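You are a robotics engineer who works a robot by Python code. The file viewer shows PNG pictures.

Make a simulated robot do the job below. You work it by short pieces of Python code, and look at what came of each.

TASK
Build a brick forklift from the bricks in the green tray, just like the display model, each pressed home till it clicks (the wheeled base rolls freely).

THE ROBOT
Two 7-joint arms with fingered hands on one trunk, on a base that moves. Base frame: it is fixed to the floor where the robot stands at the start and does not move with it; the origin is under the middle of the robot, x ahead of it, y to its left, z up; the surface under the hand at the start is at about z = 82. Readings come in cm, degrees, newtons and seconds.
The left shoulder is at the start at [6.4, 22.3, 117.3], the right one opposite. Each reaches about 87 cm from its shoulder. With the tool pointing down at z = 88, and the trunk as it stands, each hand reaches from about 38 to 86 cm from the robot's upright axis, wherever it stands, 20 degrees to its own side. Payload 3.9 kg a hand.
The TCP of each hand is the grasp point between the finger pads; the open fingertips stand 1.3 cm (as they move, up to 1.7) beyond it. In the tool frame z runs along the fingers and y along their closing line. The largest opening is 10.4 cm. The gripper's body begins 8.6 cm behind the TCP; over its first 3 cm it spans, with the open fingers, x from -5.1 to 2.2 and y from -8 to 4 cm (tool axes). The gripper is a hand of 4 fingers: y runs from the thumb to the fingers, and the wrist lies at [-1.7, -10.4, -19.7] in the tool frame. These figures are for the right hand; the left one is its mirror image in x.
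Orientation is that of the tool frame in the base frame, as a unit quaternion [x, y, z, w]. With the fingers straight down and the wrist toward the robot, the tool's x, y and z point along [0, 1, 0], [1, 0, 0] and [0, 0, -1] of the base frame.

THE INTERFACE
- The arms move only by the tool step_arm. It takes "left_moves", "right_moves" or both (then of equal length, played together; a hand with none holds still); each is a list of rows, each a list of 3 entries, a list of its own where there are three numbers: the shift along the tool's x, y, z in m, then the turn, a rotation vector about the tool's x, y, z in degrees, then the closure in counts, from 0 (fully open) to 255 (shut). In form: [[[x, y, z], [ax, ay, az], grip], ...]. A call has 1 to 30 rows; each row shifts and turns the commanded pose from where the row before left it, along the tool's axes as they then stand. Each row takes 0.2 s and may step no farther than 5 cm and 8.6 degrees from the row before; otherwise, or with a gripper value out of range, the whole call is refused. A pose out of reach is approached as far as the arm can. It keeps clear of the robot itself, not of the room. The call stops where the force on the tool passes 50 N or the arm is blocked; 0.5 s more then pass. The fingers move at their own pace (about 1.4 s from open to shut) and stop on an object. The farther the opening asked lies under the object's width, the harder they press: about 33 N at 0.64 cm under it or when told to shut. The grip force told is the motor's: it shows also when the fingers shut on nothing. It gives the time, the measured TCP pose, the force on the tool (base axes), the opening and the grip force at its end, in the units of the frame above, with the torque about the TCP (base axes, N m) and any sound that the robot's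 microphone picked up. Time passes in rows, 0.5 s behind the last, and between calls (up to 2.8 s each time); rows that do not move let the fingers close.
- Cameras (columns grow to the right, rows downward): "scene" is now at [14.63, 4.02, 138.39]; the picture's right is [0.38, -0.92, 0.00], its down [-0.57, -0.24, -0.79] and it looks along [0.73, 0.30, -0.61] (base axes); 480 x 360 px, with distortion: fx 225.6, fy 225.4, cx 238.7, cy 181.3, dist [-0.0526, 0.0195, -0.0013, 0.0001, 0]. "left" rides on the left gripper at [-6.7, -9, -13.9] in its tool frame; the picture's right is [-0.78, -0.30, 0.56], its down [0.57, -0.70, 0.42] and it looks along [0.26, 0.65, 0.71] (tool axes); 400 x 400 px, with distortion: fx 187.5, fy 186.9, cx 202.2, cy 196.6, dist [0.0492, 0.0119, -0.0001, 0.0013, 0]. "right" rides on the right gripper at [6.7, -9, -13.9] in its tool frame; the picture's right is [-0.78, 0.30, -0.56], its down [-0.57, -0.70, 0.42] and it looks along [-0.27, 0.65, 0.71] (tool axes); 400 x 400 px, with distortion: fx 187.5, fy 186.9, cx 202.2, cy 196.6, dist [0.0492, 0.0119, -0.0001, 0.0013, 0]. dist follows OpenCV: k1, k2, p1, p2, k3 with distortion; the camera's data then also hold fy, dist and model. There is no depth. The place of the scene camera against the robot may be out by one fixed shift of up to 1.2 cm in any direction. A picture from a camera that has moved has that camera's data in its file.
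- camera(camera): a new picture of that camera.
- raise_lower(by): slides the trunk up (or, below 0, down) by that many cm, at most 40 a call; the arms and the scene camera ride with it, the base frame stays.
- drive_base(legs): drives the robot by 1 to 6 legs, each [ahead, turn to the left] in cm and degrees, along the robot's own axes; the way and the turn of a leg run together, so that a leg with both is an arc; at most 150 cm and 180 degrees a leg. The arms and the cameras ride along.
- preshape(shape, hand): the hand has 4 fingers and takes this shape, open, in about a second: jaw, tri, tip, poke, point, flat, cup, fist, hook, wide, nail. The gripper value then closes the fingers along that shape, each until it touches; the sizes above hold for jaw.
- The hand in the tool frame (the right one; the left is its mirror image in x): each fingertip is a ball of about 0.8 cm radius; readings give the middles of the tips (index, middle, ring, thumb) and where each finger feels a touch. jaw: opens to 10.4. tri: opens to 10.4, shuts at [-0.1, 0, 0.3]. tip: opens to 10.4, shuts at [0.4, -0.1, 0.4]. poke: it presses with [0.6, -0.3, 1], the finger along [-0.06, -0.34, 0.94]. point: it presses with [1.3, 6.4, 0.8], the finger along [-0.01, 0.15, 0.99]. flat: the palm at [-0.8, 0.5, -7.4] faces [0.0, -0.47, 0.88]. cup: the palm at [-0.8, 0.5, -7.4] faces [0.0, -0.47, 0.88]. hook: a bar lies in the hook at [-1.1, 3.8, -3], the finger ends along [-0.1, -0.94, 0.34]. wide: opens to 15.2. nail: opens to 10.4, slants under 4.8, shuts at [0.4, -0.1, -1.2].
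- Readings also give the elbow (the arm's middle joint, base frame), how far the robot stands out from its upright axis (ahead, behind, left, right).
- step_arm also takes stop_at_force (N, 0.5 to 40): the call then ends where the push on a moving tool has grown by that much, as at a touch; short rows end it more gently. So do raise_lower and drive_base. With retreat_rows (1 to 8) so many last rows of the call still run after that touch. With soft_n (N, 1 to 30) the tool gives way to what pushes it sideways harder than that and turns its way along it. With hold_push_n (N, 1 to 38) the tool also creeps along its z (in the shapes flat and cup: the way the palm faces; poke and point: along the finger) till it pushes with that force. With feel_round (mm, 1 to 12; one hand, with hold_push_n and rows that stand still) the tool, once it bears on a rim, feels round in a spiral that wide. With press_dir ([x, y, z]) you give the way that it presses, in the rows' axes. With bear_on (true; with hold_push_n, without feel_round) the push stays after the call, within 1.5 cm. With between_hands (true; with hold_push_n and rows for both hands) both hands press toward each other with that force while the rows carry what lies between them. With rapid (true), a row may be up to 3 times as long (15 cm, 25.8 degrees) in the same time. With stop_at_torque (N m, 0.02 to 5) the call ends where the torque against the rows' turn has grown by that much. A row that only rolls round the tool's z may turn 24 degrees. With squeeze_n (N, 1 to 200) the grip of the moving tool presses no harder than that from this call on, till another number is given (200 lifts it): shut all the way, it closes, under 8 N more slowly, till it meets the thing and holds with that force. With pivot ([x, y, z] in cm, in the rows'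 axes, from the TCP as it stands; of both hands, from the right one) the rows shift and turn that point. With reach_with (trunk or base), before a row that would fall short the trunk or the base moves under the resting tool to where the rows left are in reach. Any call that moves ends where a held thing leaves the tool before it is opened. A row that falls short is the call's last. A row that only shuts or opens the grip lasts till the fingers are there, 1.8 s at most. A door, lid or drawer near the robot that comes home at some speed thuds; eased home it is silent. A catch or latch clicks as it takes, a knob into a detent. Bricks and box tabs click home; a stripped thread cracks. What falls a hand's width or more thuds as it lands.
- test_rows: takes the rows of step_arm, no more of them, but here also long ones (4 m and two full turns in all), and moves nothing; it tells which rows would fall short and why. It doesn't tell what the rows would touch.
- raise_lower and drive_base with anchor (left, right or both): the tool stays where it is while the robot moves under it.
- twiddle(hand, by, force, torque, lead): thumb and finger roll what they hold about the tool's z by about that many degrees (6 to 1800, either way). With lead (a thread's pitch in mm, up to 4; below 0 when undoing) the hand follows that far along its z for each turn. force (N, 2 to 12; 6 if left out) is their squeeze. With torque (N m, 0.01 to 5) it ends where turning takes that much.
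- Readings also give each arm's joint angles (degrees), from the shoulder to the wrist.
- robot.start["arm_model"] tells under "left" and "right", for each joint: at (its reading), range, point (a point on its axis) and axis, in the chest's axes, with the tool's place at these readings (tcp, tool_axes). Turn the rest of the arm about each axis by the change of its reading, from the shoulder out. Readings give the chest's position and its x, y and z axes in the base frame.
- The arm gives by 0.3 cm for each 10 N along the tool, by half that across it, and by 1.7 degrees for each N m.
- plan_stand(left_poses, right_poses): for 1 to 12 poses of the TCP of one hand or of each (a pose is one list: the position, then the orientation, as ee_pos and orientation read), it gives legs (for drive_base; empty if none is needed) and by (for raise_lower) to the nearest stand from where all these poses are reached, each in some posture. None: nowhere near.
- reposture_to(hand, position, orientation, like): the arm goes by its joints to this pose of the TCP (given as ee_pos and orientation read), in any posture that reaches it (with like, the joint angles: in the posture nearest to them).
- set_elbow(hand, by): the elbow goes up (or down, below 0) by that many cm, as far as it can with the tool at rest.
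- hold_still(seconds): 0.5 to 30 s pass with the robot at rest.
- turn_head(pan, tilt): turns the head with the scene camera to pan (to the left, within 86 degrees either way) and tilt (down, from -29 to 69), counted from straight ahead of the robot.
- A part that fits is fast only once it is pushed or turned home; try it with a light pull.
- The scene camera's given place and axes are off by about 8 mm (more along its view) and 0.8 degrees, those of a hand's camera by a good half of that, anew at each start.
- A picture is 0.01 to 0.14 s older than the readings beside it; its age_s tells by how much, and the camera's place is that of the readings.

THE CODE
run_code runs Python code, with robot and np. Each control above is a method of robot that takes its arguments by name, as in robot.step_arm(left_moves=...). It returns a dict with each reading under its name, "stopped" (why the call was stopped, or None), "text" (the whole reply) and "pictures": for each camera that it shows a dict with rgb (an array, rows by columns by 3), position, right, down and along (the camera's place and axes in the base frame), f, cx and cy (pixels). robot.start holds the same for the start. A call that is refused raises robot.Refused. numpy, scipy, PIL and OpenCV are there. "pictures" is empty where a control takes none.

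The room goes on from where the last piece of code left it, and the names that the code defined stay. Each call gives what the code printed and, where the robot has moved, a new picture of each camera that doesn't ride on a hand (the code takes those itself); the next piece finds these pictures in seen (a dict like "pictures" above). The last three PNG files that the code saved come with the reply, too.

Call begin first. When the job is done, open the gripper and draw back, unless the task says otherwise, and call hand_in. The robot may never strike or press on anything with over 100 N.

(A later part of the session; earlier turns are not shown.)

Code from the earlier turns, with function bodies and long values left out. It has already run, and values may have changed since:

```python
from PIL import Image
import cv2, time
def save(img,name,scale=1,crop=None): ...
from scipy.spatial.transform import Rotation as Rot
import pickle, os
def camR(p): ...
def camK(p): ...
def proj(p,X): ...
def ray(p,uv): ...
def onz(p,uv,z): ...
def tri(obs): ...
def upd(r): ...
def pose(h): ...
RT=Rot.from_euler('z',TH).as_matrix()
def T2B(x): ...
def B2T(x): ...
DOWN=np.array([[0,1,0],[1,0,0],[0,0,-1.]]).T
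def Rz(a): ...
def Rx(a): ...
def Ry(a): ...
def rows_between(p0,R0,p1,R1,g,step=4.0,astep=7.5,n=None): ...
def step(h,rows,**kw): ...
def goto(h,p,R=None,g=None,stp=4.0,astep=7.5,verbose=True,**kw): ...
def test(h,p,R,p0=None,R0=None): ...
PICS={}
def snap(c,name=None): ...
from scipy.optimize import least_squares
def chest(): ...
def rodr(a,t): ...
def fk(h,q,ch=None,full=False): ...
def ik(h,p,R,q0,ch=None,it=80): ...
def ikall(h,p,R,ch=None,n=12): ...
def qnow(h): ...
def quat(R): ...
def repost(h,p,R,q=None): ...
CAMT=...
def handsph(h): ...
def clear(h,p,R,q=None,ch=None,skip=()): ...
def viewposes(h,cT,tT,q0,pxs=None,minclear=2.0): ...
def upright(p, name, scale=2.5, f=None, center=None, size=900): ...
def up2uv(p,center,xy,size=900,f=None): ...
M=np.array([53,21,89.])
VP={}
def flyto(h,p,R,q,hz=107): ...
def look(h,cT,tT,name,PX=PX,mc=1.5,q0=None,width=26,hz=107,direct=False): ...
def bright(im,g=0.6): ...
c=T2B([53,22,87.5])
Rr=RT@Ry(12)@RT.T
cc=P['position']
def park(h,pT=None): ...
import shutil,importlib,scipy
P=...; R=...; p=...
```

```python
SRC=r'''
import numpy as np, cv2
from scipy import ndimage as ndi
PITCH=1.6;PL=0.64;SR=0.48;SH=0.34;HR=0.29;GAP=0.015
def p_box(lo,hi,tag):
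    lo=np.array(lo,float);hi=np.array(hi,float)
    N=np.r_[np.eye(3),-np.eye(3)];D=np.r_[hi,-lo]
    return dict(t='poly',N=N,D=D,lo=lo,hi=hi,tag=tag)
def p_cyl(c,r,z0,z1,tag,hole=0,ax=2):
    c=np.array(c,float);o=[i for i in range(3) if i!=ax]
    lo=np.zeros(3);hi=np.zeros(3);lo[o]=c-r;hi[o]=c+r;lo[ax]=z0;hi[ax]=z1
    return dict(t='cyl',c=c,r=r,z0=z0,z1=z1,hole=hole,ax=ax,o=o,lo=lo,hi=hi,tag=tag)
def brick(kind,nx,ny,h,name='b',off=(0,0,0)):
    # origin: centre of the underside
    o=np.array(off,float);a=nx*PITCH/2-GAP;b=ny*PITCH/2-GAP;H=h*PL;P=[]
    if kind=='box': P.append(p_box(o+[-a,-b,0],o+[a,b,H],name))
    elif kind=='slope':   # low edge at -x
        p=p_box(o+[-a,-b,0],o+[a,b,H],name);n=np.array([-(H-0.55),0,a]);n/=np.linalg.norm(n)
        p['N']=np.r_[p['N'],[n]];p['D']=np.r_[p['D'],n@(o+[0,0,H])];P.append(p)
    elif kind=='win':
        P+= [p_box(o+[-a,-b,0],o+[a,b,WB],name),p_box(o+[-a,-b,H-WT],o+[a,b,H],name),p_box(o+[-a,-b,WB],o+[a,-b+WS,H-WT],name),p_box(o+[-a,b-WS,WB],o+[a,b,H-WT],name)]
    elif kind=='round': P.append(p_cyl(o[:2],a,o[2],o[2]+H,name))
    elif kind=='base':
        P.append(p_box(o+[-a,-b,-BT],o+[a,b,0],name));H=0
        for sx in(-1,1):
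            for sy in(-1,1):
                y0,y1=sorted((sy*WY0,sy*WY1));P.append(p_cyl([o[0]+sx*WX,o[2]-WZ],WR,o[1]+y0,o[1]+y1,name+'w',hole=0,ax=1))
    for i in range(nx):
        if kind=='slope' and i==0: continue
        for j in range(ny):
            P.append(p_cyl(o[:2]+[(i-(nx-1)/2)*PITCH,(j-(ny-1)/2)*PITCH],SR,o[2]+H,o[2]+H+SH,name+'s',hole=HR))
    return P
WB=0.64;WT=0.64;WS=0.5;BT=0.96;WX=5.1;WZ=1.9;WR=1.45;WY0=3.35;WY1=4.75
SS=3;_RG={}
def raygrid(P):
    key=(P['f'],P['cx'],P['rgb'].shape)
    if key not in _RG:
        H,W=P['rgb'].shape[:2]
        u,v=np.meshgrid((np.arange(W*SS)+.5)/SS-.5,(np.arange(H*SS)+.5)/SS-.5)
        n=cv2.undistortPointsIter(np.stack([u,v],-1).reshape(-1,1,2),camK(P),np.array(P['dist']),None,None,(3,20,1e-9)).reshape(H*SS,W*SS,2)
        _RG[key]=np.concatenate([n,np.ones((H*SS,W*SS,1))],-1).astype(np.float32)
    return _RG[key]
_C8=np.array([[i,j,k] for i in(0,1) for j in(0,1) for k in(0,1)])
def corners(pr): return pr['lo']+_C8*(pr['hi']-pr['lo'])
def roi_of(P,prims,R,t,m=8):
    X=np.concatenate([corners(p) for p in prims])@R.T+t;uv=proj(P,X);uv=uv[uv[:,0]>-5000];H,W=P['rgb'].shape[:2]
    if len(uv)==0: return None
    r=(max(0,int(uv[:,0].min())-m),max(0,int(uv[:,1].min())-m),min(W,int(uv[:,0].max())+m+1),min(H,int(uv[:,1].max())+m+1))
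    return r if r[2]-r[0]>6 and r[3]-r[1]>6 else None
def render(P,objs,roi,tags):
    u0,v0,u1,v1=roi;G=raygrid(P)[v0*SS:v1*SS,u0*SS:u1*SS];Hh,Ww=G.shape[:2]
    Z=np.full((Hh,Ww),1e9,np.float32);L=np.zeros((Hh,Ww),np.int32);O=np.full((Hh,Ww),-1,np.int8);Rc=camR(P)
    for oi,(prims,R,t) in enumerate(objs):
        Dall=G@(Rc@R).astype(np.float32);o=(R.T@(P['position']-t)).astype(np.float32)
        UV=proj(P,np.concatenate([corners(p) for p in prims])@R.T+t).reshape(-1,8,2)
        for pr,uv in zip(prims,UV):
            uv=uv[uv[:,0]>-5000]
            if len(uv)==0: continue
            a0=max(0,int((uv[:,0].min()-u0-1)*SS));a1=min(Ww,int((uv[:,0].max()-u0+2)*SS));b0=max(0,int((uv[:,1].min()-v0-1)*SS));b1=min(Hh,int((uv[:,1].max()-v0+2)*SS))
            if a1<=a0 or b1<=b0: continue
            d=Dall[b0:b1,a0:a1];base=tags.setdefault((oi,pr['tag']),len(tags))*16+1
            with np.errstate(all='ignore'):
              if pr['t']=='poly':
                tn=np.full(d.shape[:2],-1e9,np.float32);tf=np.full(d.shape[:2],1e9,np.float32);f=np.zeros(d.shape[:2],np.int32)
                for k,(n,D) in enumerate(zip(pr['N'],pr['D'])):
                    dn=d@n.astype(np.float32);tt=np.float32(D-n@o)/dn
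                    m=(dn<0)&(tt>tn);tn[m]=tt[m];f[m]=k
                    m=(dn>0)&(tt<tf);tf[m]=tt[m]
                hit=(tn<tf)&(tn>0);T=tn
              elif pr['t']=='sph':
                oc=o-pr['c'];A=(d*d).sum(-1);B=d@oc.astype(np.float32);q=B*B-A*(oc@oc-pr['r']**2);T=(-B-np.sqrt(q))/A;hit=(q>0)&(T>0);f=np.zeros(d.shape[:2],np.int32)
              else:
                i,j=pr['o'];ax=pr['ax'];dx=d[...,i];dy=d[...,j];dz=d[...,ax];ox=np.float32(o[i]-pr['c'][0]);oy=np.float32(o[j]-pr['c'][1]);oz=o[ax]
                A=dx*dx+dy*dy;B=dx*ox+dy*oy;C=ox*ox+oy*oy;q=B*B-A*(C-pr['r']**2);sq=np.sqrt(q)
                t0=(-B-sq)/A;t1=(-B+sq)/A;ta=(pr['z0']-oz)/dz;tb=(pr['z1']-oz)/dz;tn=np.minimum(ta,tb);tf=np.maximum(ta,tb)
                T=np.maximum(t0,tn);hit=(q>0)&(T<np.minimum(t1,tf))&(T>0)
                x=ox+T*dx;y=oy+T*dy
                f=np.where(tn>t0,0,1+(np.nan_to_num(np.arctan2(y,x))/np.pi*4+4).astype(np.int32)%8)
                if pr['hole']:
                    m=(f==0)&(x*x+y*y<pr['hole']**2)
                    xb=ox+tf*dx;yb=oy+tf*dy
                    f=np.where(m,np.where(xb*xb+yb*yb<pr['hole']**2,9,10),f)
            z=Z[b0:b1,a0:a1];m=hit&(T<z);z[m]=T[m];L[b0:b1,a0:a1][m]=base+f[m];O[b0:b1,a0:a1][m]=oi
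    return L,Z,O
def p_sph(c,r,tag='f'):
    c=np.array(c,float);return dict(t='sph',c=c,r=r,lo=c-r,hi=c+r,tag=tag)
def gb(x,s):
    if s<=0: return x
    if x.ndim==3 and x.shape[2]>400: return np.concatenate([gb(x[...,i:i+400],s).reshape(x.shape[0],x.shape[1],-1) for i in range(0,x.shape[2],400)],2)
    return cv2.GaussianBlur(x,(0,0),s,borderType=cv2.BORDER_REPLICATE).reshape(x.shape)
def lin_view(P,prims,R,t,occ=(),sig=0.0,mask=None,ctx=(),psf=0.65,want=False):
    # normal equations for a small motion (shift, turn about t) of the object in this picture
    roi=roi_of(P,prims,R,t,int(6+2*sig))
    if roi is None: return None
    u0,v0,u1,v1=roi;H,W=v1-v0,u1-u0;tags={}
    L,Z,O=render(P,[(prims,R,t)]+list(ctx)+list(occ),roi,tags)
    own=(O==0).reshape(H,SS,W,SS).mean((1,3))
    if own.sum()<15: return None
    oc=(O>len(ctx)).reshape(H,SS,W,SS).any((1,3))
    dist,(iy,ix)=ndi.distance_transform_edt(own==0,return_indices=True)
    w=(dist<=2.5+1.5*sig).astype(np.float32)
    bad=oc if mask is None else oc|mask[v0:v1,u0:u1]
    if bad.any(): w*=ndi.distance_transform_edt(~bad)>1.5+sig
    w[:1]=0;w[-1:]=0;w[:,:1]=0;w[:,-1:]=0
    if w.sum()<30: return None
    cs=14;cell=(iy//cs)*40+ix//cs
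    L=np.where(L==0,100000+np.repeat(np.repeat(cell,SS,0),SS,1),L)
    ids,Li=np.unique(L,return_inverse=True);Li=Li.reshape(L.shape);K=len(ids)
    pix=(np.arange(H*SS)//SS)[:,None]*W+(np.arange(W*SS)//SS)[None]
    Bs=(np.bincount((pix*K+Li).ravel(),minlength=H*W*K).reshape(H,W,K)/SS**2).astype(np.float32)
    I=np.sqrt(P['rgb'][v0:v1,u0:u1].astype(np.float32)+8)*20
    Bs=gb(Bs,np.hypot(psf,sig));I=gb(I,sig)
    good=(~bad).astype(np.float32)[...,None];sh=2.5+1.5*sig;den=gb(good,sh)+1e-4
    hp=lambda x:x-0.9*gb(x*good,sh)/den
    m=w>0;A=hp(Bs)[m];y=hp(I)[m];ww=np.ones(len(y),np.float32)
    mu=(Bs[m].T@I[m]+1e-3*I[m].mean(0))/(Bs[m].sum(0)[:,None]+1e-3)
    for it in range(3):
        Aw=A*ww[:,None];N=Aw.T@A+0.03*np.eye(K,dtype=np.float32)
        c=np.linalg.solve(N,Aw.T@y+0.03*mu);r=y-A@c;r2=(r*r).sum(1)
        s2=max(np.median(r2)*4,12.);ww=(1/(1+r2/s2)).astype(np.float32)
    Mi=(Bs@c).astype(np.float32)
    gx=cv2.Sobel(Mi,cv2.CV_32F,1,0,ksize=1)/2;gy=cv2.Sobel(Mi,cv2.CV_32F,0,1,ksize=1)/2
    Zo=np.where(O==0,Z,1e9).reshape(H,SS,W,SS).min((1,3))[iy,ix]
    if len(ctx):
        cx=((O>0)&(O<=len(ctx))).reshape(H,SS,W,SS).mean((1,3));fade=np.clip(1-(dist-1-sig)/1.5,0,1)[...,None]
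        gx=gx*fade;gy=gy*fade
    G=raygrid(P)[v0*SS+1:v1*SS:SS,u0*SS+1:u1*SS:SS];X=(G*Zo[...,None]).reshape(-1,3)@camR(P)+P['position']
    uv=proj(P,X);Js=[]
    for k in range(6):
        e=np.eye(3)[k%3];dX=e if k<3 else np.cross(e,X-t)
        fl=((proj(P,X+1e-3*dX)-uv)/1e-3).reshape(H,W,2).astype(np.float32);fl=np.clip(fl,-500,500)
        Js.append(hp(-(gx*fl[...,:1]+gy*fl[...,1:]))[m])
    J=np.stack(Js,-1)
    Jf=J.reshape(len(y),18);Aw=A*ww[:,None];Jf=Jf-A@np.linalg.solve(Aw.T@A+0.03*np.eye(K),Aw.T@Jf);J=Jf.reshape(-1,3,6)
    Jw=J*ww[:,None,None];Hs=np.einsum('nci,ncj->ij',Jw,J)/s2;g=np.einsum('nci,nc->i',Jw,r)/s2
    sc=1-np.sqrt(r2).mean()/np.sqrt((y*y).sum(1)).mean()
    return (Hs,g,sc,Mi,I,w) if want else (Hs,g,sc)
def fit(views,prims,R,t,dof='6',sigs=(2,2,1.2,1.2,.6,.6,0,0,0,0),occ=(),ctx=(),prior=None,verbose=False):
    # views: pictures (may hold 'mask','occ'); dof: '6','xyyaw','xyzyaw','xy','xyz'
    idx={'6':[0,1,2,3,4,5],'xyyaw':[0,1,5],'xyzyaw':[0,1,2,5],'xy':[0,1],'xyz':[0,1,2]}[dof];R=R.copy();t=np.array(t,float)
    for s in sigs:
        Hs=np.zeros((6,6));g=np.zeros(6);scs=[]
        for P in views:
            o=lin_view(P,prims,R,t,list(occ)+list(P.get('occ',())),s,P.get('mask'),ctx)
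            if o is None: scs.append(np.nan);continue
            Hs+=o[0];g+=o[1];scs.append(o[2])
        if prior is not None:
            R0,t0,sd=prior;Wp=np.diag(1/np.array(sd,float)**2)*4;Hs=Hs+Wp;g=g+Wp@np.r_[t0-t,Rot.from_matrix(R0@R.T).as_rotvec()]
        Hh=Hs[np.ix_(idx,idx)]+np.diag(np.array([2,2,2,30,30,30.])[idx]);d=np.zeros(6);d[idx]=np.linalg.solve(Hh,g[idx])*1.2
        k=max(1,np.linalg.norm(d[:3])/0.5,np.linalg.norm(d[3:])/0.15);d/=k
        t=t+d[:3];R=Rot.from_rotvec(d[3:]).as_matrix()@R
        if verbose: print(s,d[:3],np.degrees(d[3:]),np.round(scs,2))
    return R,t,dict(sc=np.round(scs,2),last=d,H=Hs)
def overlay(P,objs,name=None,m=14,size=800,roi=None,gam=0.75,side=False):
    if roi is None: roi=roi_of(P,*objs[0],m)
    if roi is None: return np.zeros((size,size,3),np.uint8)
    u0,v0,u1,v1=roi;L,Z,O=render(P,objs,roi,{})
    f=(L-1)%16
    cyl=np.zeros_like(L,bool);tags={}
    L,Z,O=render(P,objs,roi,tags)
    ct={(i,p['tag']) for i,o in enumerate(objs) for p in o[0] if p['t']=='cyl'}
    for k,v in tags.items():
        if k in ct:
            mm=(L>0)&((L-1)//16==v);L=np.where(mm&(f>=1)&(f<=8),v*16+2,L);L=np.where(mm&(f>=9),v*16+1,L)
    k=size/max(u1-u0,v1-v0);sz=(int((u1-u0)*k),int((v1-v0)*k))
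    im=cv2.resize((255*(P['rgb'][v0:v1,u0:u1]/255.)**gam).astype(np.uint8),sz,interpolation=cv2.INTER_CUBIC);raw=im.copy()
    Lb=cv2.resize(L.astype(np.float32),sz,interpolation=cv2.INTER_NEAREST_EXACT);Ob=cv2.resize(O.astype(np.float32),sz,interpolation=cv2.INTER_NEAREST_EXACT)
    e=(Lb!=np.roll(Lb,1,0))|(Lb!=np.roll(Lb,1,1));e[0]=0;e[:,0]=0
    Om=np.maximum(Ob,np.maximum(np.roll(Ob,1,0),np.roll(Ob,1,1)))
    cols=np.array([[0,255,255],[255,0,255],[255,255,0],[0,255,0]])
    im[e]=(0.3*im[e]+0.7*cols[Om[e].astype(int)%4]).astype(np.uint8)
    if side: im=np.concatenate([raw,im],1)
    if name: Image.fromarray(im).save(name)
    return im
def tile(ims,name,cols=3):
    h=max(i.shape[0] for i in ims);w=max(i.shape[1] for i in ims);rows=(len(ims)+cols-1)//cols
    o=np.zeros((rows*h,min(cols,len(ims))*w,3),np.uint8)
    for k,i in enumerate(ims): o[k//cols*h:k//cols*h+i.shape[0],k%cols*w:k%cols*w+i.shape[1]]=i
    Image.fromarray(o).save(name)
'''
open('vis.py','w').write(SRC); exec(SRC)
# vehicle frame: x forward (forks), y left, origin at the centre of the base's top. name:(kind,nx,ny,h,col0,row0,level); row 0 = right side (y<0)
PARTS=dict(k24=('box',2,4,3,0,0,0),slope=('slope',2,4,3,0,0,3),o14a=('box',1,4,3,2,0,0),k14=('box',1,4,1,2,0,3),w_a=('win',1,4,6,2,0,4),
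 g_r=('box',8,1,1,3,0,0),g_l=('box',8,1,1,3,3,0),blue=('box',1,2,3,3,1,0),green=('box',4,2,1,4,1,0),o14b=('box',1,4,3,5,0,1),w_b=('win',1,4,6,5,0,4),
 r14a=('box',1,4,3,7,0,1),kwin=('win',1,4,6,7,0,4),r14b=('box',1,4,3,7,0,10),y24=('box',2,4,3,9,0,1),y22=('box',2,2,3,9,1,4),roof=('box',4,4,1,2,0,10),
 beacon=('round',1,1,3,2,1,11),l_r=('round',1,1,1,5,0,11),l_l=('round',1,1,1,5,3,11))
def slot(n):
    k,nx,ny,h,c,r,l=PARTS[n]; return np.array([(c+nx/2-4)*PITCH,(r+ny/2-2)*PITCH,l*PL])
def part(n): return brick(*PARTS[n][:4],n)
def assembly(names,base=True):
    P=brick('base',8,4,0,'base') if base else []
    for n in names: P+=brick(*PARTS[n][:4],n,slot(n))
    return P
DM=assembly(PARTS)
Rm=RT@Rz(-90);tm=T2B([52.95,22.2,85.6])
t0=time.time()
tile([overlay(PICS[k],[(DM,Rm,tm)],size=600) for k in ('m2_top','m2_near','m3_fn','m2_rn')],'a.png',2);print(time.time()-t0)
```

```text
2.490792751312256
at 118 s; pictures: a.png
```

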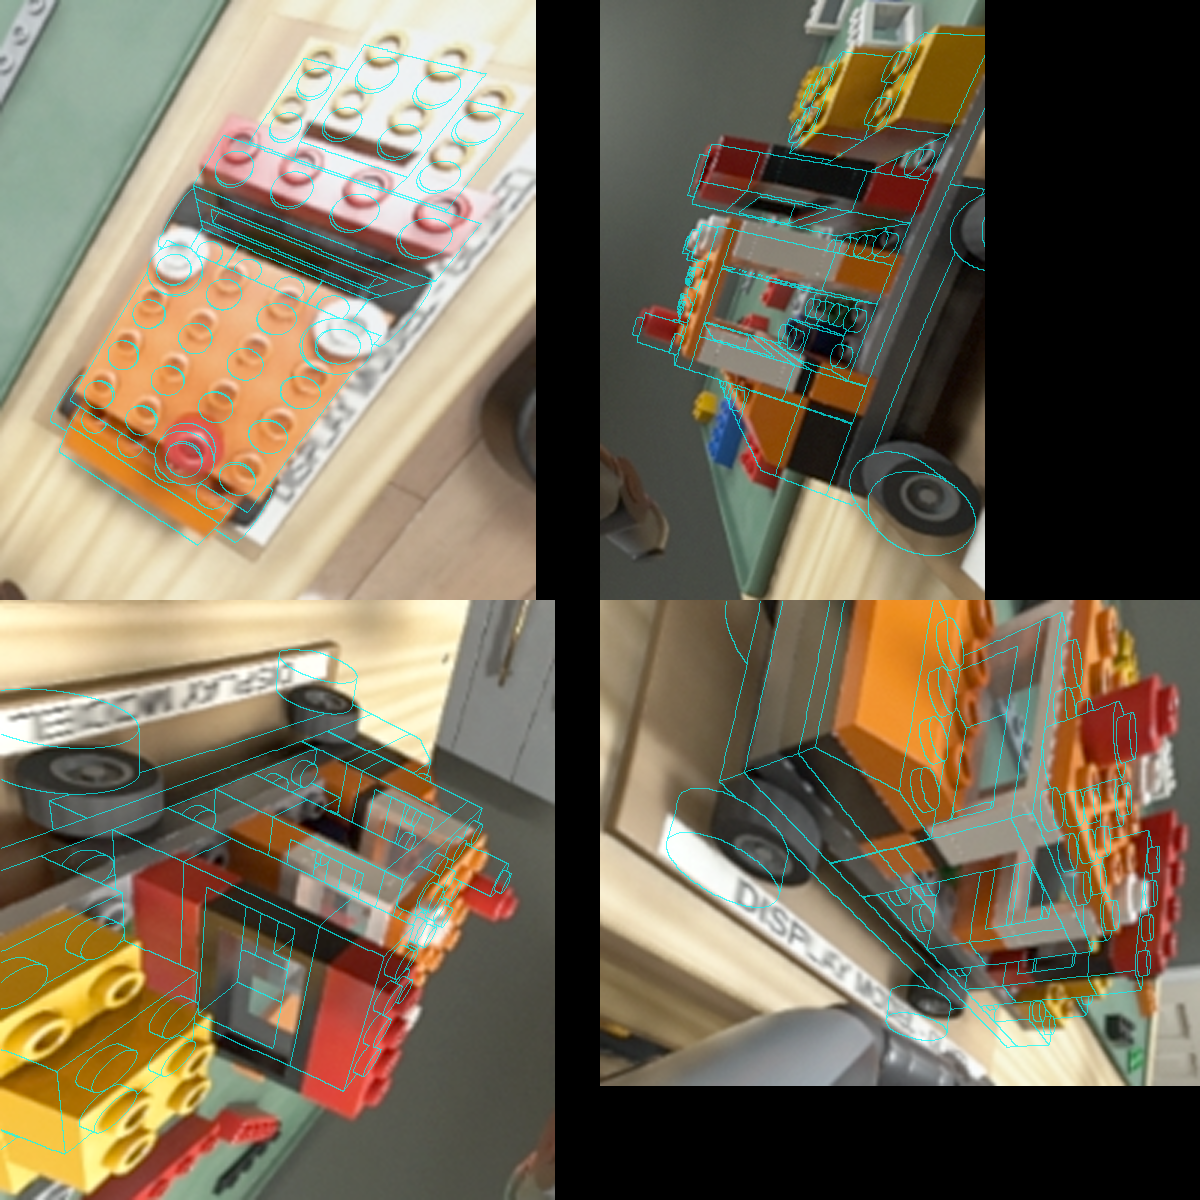

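```python
def V(c,r,l,dz=0): return np.array([(c-4)*1.6,(r-2)*1.6,l*.64+dz])
CL={'m2_near':(M,[((332,247),V(2.5,1.5,14,SH)),((288,345),V(2,0,11)),((553,347),V(6,0,11)),((688,290),V(8,0,13)),((856,520),V(11,0,4)),((176,618),V(0,0,0)),((360,617),V(3,0,0))]),
'm2_top':(M,[((309,489),V(2.5,1.5,14,SH)),((290,320),V(2,4,11)),((291,582),V(2,0,11)),((673,341),V(7.5,3.5,13,SH)),((675,555),V(7.5,.5,13,SH)),((813,415),V(10.5,2.5,7,SH)),((786,528),V(10.5,.5,4,SH))]),
'm2_rear':(M,[((486,266),V(2.5,1.5,14,SH)),((309,373),V(2,4,11)),((593,375),V(2,0,11)),((296,622),V(0,4,3,.55)),((601,625),V(0,0,3,.55)),((301,727),V(0,4,0)),((372,250),V(7.5,3.5,13,SH))]),
'm2_rn':(M,[((350,217),V(2.5,1.5,14,SH)),((400,346),V(2,0,11)),((575,298),V(6,0,11)),((301,680),V(0,0,0)),((608,219),V(7.5,.5,13,SH)),((480,203),V(7.5,3.5,13,SH)),((696,390),V(11,0,4))]),
'm3_front':(M+[0,-2,-1],[((460,175),V(2.5,1.5,14,SH)),((365,249),V(8,0,13)),((651,246),V(8,4,13)),((357,595),V(11,0,4)),((685,589),V(11,4,4)),((440,505),V(11,1,7)),((364,700),V(11,0,0))]),
'm3_fn':(M+[0,-2,-1],[((315,157),V(2.5,1.5,14,SH)),((240,250),V(2,0,11)),((496,252),V(8,0,13)),((651,210),V(8,4,13)),((490,550),V(8,0,1)),((718,459),V(11,1,7)),((781,408),V(11,3,7))]),
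'm3_top':(M+[0,-2,-1],[((246,459),V(2.5,1.5,14,SH)),((229,290),V(2,4,11)),((233,562),V(2,0,11)),((619,309),V(7.5,3.5,13,SH)),((624,523),V(7.5,.5,13,SH)),((758,389),V(10.5,2.5,7,SH)),((733,503),V(10.5,.5,4,SH))])}
def pnp(P,uv,X,R,t):
    f=lambda x:(proj(P,X@(Rot.from_rotvec(x[3:]).as_matrix()@R).T+t+x[:3])-uv).ravel()
    s=least_squares(f,np.zeros(6));return Rot.from_rotvec(s.x[3:]).as_matrix()@R,t+s.x[:3],np.abs(s.fun).max()
def ypr(R): return Rot.from_matrix(RT.T@R).as_euler('ZYX',degrees=True)
FM={}
DMn=[p for p in DM if p['tag']!='basew']
for k,(c,pts) in CL.items():
    P=PICS[k];uv=np.array([up2uv(P,T2B(c),a) for a,b in pts]);X=np.array([b for a,b in pts])
    R,t,e=pnp(P,uv,X,Rm,tm);print(k,B2T(t),ypr(R),e)
    t0=time.time();R,t,inf=fit([P],DMn,R,t,sigs=(1,.5,0,0));print('   ',B2T(t),ypr(R),inf['sc'],inf['last'],time.time()-t0);FM[k]=(R,t)
tile([overlay(PICS[k],[(DM,*FM[k])],size=700) for k in ('m2_top','m2_near','m3_fn','m2_rn')],'a.png',2)
```

```text
m2_near [53.19 21.81 85.25] [-88.76   0.23  -0.47] 0.6596405894433985
    [53.09 21.84 85.32] [-88.87   0.51   0.61] [0.63] [-0.  0.  0.  0. -0. -0.] 3.1604068279266357
m2_top [53.06 21.64 85.9 ] [-89.46   0.1    0.48] 0.5848177330640851
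    [52.98 21.65 86.06] [-89.25  -0.21   0.07] [0.78] [-0.   -0.01  0.01 -0.    0.    0.  ] 1.6443705558776855
m2_rear [53.13 21.98 85.36] [-88.39  -0.28   0.76] 1.05357776879913
    [53.11 22.14 85.4 ] [-88.92  -0.04   0.72] [0.7] [-0.01  0.    0.   -0.    0.   -0.  ] 1.0502314567565918
m2_rn [53.78 21.99 86.51] [-88.49   0.07   0.76] 1.276664654883632
    [53.6  22.2  86.54] [-88.36   0.21   0.79] [0.67] [-0.01  0.    0.   -0.   -0.    0.  ] 1.760084629058838
m3_front [54.21 22.21 85.88] [-89.14   0.13   0.22] 0.5258845962960095
    [54.17 22.   85.88] [-89.16  -0.38   0.03] [0.73] [ 0.01 -0.02  0.   -0.   -0.   -0.  ] 1.0313868522644043
m3_fn [54.35 22.29 86.31] [-89.72   0.94   1.86] 1.3858527116310029
    [54.07 22.13 86.24] [-89.32   0.28   0.66] [0.65] [-0.01 -0.02 -0.01 -0.    0.   -0.  ] 1.7617192268371582
m3_top [53.62 21.18 85.41] [-88.83  -0.81  -0.14] 0.739848763858248
    [53.56 21.2  85.53] [-88.87  -0.53  -0.63] [0.7] [ 0. -0.  0. -0. -0. -0.] 1.2176649570465088
at 118 s; pictures: a.png
```

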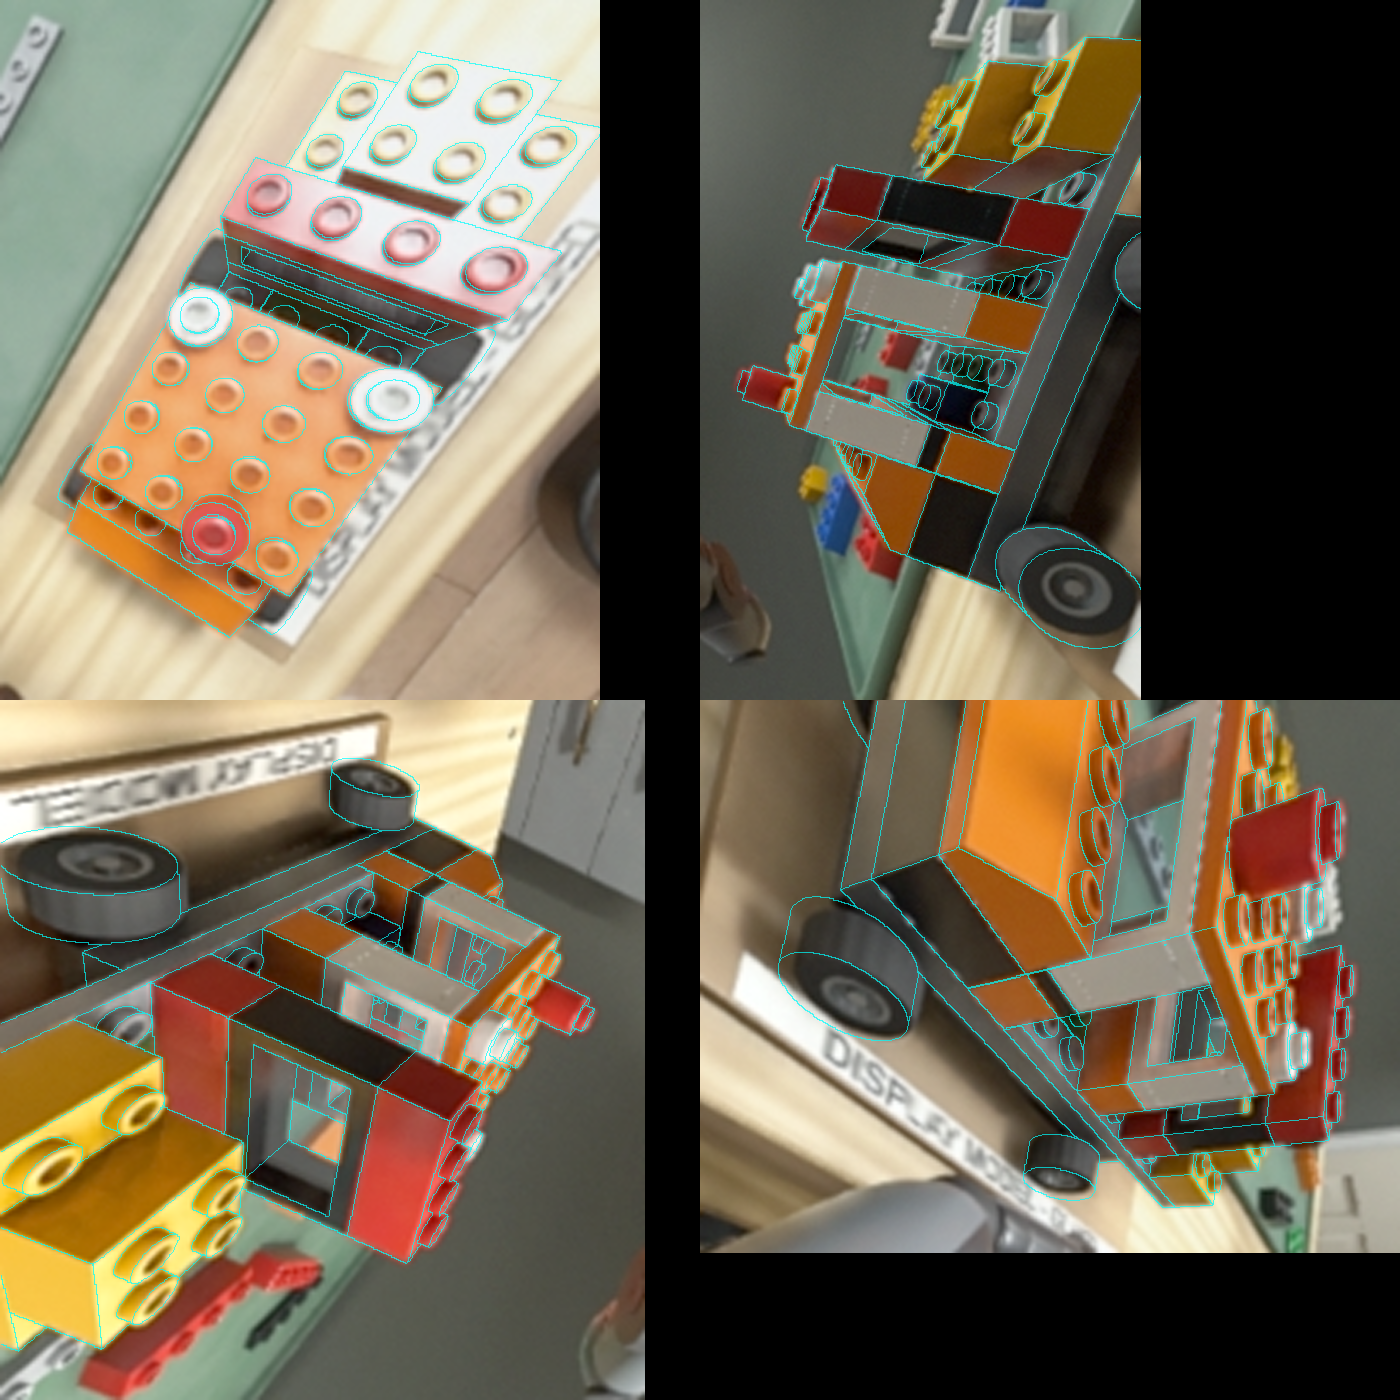

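```python
for k,k0 in (('m_near2','m2_near'),('m_top','m2_top'),('m2_near_b','m2_near'),('m2_near_c','m2_near')):
    R,t,inf=fit([PICS[k]],DMn,*FM[k0],sigs=(3,3,2,2,1,1,.5,0,0));print(k,B2T(t),ypr(R),inf['sc']);FM[k]=(R,t)
CAL={'left':np.zeros(6),'right':np.zeros(6),'scene':np.zeros(6)}
def corr(P,c,cal=None):
    x=CAL[c] if cal is None else cal
    raw=P.get('raw') or (P['position'],camR(P));Q=dict(P);Q['raw']=raw;Q['cam']=c
    Rc=raw[1];Q['position']=raw[0]+Rc.T@x[:3];Rn=Rot.from_rotvec(x[3:]).as_matrix()@Rc
    Q['right'],Q['down'],Q['along']=Rn;return Q
OBS=[]  # (cam, picture, object id, R in cam, t in cam)
for k,(R,t) in FM.items():
    P=PICS[k];OBS.append(('right' if k[1]=='3' else 'left',P,'dm',camR(P)@R,camR(P)@(t-P['position']),k))
def calib(OBS,init,cams=('left','right'),show=True):
    ids=list(init);n=6*len(cams)
    def res(x,show=False):
        out=[]
        for c,P,i,Rc,tc,nm in OBS:
            j=cams.index(c);Q=corr(P,c,x[6*j:6*j+6]);k=n+4*ids.index(i);R0,t0=init[i]
            t=t0+x[k:k+3];R=Rz(np.degrees(x[k+3]))@R0
            dt=camR(Q).T@tc+Q['position']-t;dr=Rot.from_matrix(camR(Q).T@Rc@R.T).as_rotvec()
            out+= list(dt/0.08)+list(np.degrees(dr)/0.3)
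            if show: print(nm,B2T(dt),np.degrees(B2T(dr)))
        for j in range(len(cams)): out+=list(x[6*j:6*j+3]/0.5)+list(np.degrees(x[6*j+3:6*j+6])/0.5)
        return np.array(out)
    s=least_squares(res,np.zeros(n+4*len(ids)),loss='soft_l1');res(s.x,show);sd=np.sqrt(np.diag(np.linalg.inv(s.jac.T@s.jac)))
    for j,c in enumerate(cams): print(c,s.x[6*j:6*j+3],np.degrees(s.x[6*j+3:6*j+6]),'sd',sd[6*j:6*j+3],np.degrees(sd[6*j+3:6*j+6]));CAL[c]=s.x[6*j:6*j+6]
    o={i:(Rz(np.degrees(s.x[n+4*k+3]))@init[i][0],init[i][1]+s.x[n+4*k:n+4*k+3]) for k,i in enumerate(ids)}
    for i in o: print(i,B2T(o[i][1]),ypr(o[i][0]))
    return o
DMP=calib(OBS,{'dm':(Rm,tm)})['dm']
```

```text
m_near2 [52.85 22.37 85.6 ] [-88.65   0.68   0.03] [0.68]
m_top [52.82 22.27 86.58] [-89.61   5.29  -0.37] [0.52]
m2_near_b [53.12 21.78 85.36] [-88.99   0.43   0.44] [0.65]
m2_near_c [53.09 21.82 85.33] [-89.34   0.44   0.23] [0.66]
m2_near [-0.05  0.03  0.01] [-0.11 -0.53  0.06]
m2_top [ 0.03  0.03 -0.01] [-0.1   0.01  0.07]
m2_rear [-0.07 -0.13 -0.05] [ 0.08 -0.11  0.04]
m2_rn [ 0.08  0.   -0.06] [ 0.04 -0.13  0.13]
m3_front [-0.04 -0.11  0.  ] [-0.1   0.11  0.11]
m3_fn [ 0.02  0.06 -0.02] [ 0.18 -0.36 -0.05]
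m3_top [ 0.02 -0.03 -0.01] [ 0.01  0.22 -0.12]
m_near2 [0.01 0.1  0.06] [ 0.21 -0.3   0.41]
m_top [-0.05  0.09  0.59] [ 5.32  0.5  -0.25]
m2_near_b [-0.03 -0.1   0.06] [-0.19 -0.37 -0.06]
m2_near_c [ 0.06 -0.03 -0.06] [-0.11 -0.16 -0.29]
left [-0.46 -0.11  0.5 ] [ 0.42 -0.03  0.54] sd [0.06 0.07 0.06] [0.13 0.13 0.12]
right [-0.22 -0.21 -0.44] [-0.66 -0.05 -0.21] sd [0.1  0.11 0.08] [0.21 0.2  0.19]
dm [53.5  21.89 85.84] [-88.65   0.     0.  ]
at 118 s; pictures: none, as the robot has not moved
```

```python
OBS=[o for o in OBS if o[5]!='m_top'];DMP=calib(OBS,{'dm':DMP},show=False)['dm']
_snap0=snap
def snap(c,name=None):
    p=corr(_snap0(c),c)
    if name: PICS[name]=p
    return p
def toolR(h,yaw,tilt=0):
    # tool down with yaw in the table frame; tilt>0 swings the camera's view toward straight down
    s=1 if h=='left' else -1
    ax=np.cross(CAMT[h][1][2],[0,0,1]);ax/=np.linalg.norm(ax)
    return RT@Rz(yaw)@DOWN@Rot.from_rotvec(ax*np.radians(tilt)).as_matrix()
for h,pts in (('left',[[74,36,100],[74,20,100]]),('right',[[74,-28,100],[74,-10,100]])):
    s=1 if h=='left' else -1
    for i,pt in enumerate(pts):
        R=toolR(h,-30*s,15);q,e,m=ik(h,T2B(pt),R,qnow(h));print(q,e,m,clear(h,T2B(pt),R,q))
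        if e<0.3:
            goto(h,T2B(pt),R);P=snap(h,'sv_%s%d'%(h,i))
    goto(h,T2B([55,32*s,106]),toolR(h,-45*s))
tile([cv2.resize(PICS[k]['rgb'],(700,700),interpolation=cv2.INTER_CUBIC) for k in PICS if k[:2]=='sv'],'a.png',2)
```

```text
left [-0.48 -0.12  0.48] [ 0.46 -0.1   0.49] sd [0.06 0.07 0.06] [0.13 0.13 0.12]
right [-0.24 -0.21 -0.43] [-0.68 -0.05 -0.2 ] sd [0.1  0.11 0.08] [0.21 0.2  0.19]
dm [53.49 21.89 85.83] [-88.62   0.     0.  ]
[ 79.99  43.4  -54.03  29.61  90.65 -78.94 -28.28] 0.9954028559344242 27.608191797042966 9.020081000579356
[ 75.6   36.81 -47.42  49.33  78.15 -78.78  -5.41] 4.6704672196326783e-14 36.22481179092446 9.020081000579356
left at T [ 74.08  19.95 100.15] err 0.18 0.1 F [0.4, -0.1, 0.0] w 10.38
left at T [ 54.9   32.01 105.79] err 0.23 0.5 F [0.0, 0.3, -0.3] w 10.38
[ 75.83  40.25 -44.16  41.2   79.52 -80.82 -16.41] 2.942755213385376e-14 34.17800350224523 9.020081000579356
right at T [ 74.08 -28.26  99.98] err 0.27 0.4 F [0.1, -1.2, -0.6] w 10.37
[ 79.16  27.87 -49.73  47.92  74.72 -77.44   3.13] 6.161014472810909e-14 37.562976558794304 9.020081000579356
right at T [73.83 -9.78 99.76] err 0.37 0.3 F [-0.3, 0.5, -0.1] w 10.37
right at T [ 55.1  -32.14 106.1 ] err 0.20 0.1 F [-0.1, 0.3, 0.3] w 10.37
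at 130 s; pictures: scene, a.png
```

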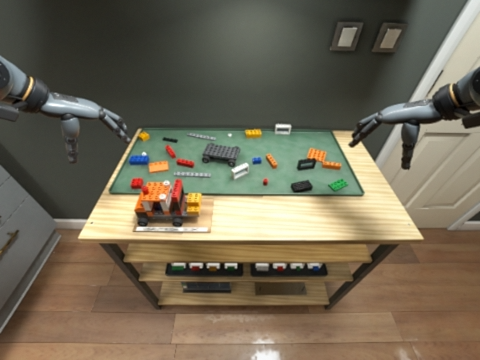

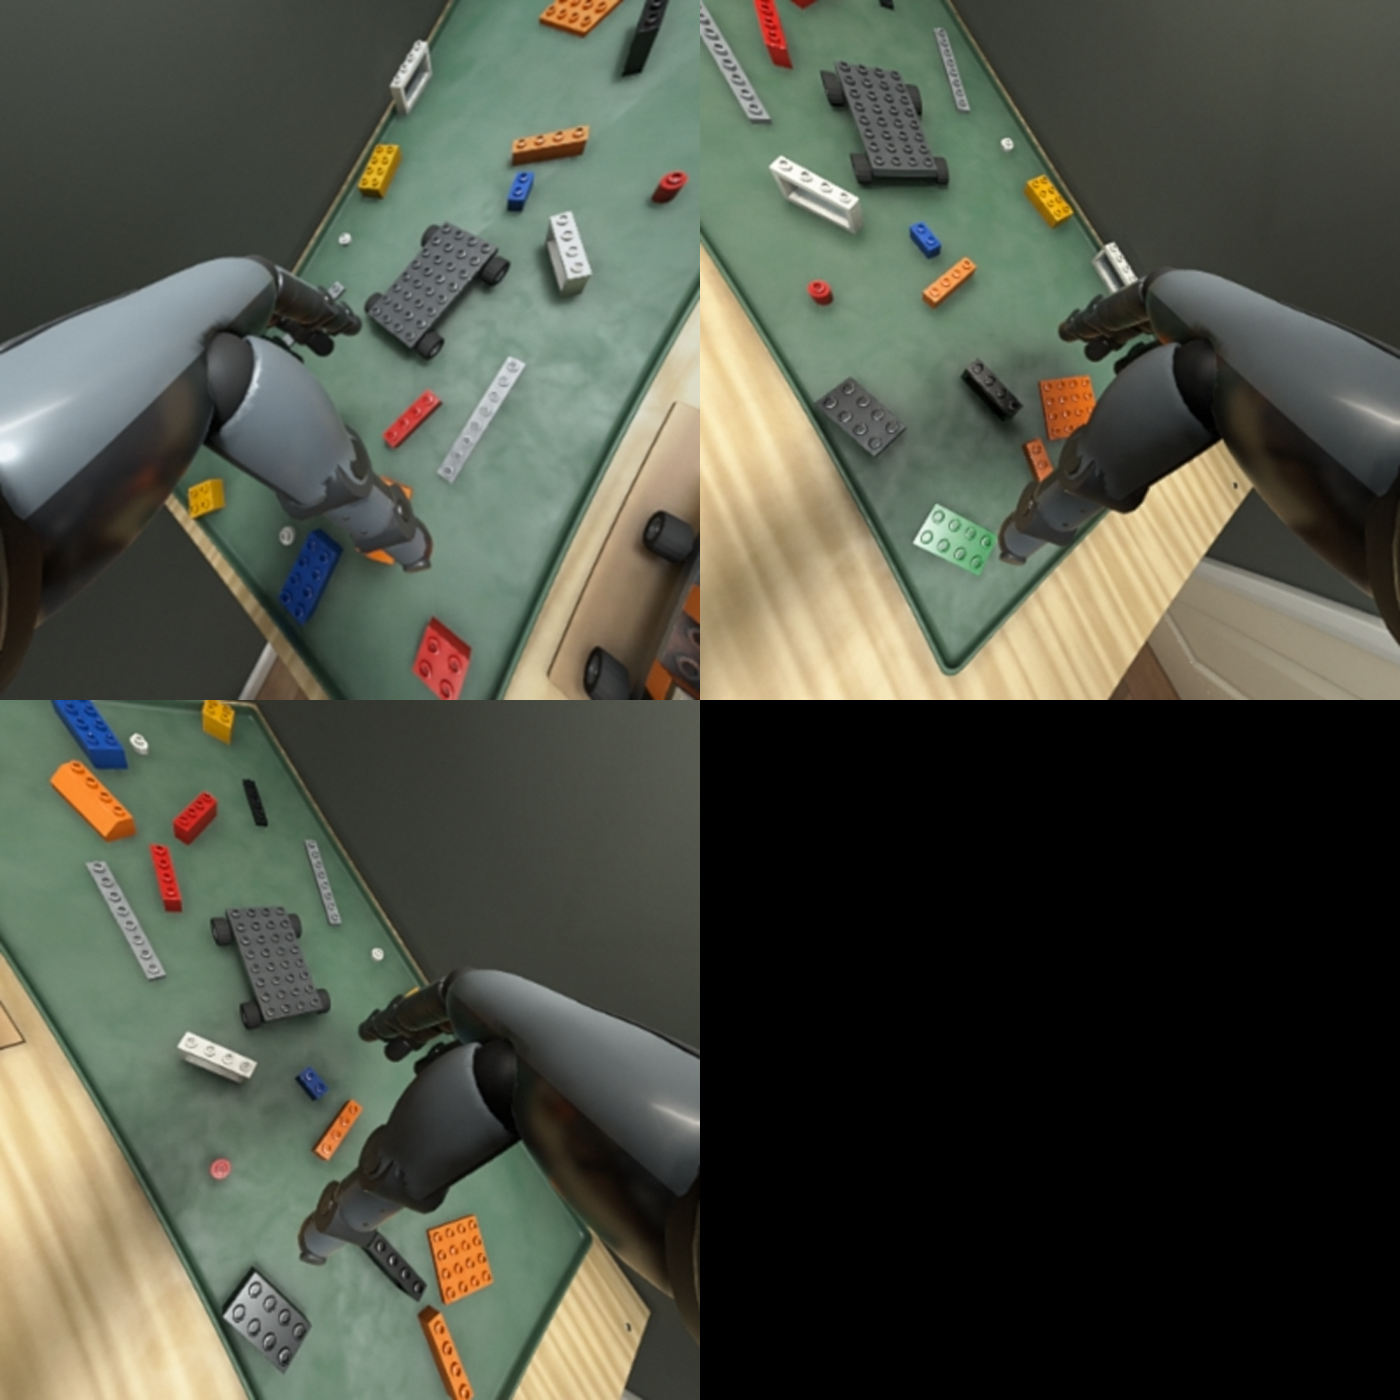

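```python
PARTS_ALL=dict(PARTS,blue24=('box',2,4,3,0,0,0),r22=('box',2,2,3,0,0,0))
def part(n): return brick('base',8,4,0,'base') if n=='base' else brick(*PARTS_ALL[n][:4],n)
ZT=82.4
CK={'sv_left1':((0,0),dict(base=[(468,240),(391,323)],w_a=[(564,221),(577,270)],w_b=[(421,46),(397,77)],y24=[(386,148),(373,188)],l_r=[(345,237)],o14a=[(521,146),(578,135)],blue=[(523,177),(518,193)],
 beacon=[(675,180)],r14a=[(427,400),(393,437)],g_r=[(514,365),(448,470)],y22=[(206,490),(201,505)],l_l=[(286,535)],blue24=[(320,540),(290,607)],r22=[(444,655),(434,683)])),
 'sv_right1':((0,700),dict(k14=[(248,783),(261,820)],g_l=[(310,846),(335,918)],r14b=[(207,799),(185,822)],slope=[(76,768),(119,811)],kwin=[(376,1240),(415,1284)],roof=[(455,1228),(468,1286)],k24=[(247,1297),(292,1343)],o14b=[(432,1322),(464,1392)])),
 'sv_right0':((700,0),dict(green=[(932,527),(981,552)]))}
W={}
for k,(off,d) in CK.items():
    for n,pts in d.items():
        H=3.3 if n=='base' else PARTS_ALL[n][3]*PL
        X=onz(PICS[k],(np.array(pts)-off+.5)/1.75-.5,ZT+H+SH);c=X.mean(0);a=0
        if len(X)>1:
            v=X[1]-X[0];a=np.degrees(np.arctan2(v[1],v[0]))
            if n!='base' and PARTS_ALL[n][2]>=PARTS_ALL[n][1]: a-=90
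        R=Rz(a)
        if n=='slope':
            if R[:,0]@RT[:,0]<0: R=Rz(180)@R
            c=c-R[:,0]*0.8
        W[n]=(R,np.array([c[0],c[1],ZT+(3.3 if n=='base' else 0)]))
# hand mask (open jaw) for the survey pictures
def polymask(pts,s=1.75,off=(0,0)):
    m=np.zeros((400,400),np.uint8);cv2.fillPoly(m,[((np.array(pts)-off)/s).astype(np.int32)],1);return m>0
ML=polymask([(0,345),(230,250),(275,260),(365,315),(335,360),(300,360),(375,460),(435,540),(425,578),(395,570),(270,500),(205,445),(0,700)])
MR=ML[:,::-1].copy();MR=np.roll(MR,4,1)
SV=[dict(PICS[k],mask=ML if 'left' in k else MR) for k in ('sv_left1','sv_right0','sv_right1')]
for n in W:
    R,t=W[n];R,t,inf=fit(SV,part(n),R,t,'xy' if n in('l_r','l_l','beacon') else 'xyyaw',sigs=(2,2,1,1))
    R,t,inf=fit(SV,part(n),R,t,'xyz' if n in('l_r','l_l','beacon') else 'xyzyaw',sigs=(1,.5,0,0,0));W[n]=(R,t)
    print(n,B2T(t),ypr(R)[0].round(1),inf['sc'])
tile([overlay(P,[(part(n),*W[n]) for n in W],roi=(0,0,400,400),size=800) for P in SV],'a.png',2)
```

```text
base [80.75  6.79 85.67] 79.2 [0.7  0.64 0.72]
w_a [71.   -0.33 82.57] 36.8 [0.72 0.57 0.64]
w_b [ 98.09 -18.17  82.59] -0.9 [0.69 0.56  nan]
y24 [95.68 -5.52 82.55] 8.0 [0.67 0.59  nan]
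l_r [95.28  4.3  82.68] -20.7 [0.77 0.8  0.83]
o14a [ 77.99 -11.79  82.48] 110.9 [0.74 0.72 0.65]
blue [78.1  -6.38 82.57] 10.1 [0.6  0.75 0.74]
beacon [67.09 -8.88 82.55] -20.7 [0.68 0.7  0.7 ]
r14a [75.78 19.77 82.27] -14.5 [0.68 0.69 0.75]
g_r [70.55 16.09 82.71] 87.9 [0.74 0.82 0.86]
y22 [92.28 40.31 82.24] 53.1 [0.63  nan 0.63]
l_l [81.29 36.83 82.27] -20.7 [0.73  nan 0.77]
blue24 [76.88 37.12 82.35] 4.6 [0.74  nan 0.69]
r22 [64.87 33.85 82.53] 5.8 [0.77  nan  nan]
k14 [91.64 29.83 81.58] 165.8 [ nan 0.65 0.81]
g_l [93.62 16.11 82.73] -105.4 [0.72 0.84 0.86]
r14b [82.64 27.13 81.91] 125.3 [ nan 0.66 0.8 ]
slope [73.56 28.82 82.36] 14.6 [0.77  nan 0.85]
kwin [ 75.65 -24.16  82.58] -165.7 [0.67 0.38 0.61]
roof [ 83.23 -30.25  82.34] 157.7 [0.64 0.67 0.81]
k24 [ 65.4  -20.76  82.72] -163.3 [ nan 0.67 0.7 ]
o14b [ 76.38 -33.8   82.73] 170.8 [ nan 0.72 0.8 ]
green [ 67.35 -33.82  82.36] -60.5 [ nan 0.78  nan]
at 130 s; pictures: a.png
```

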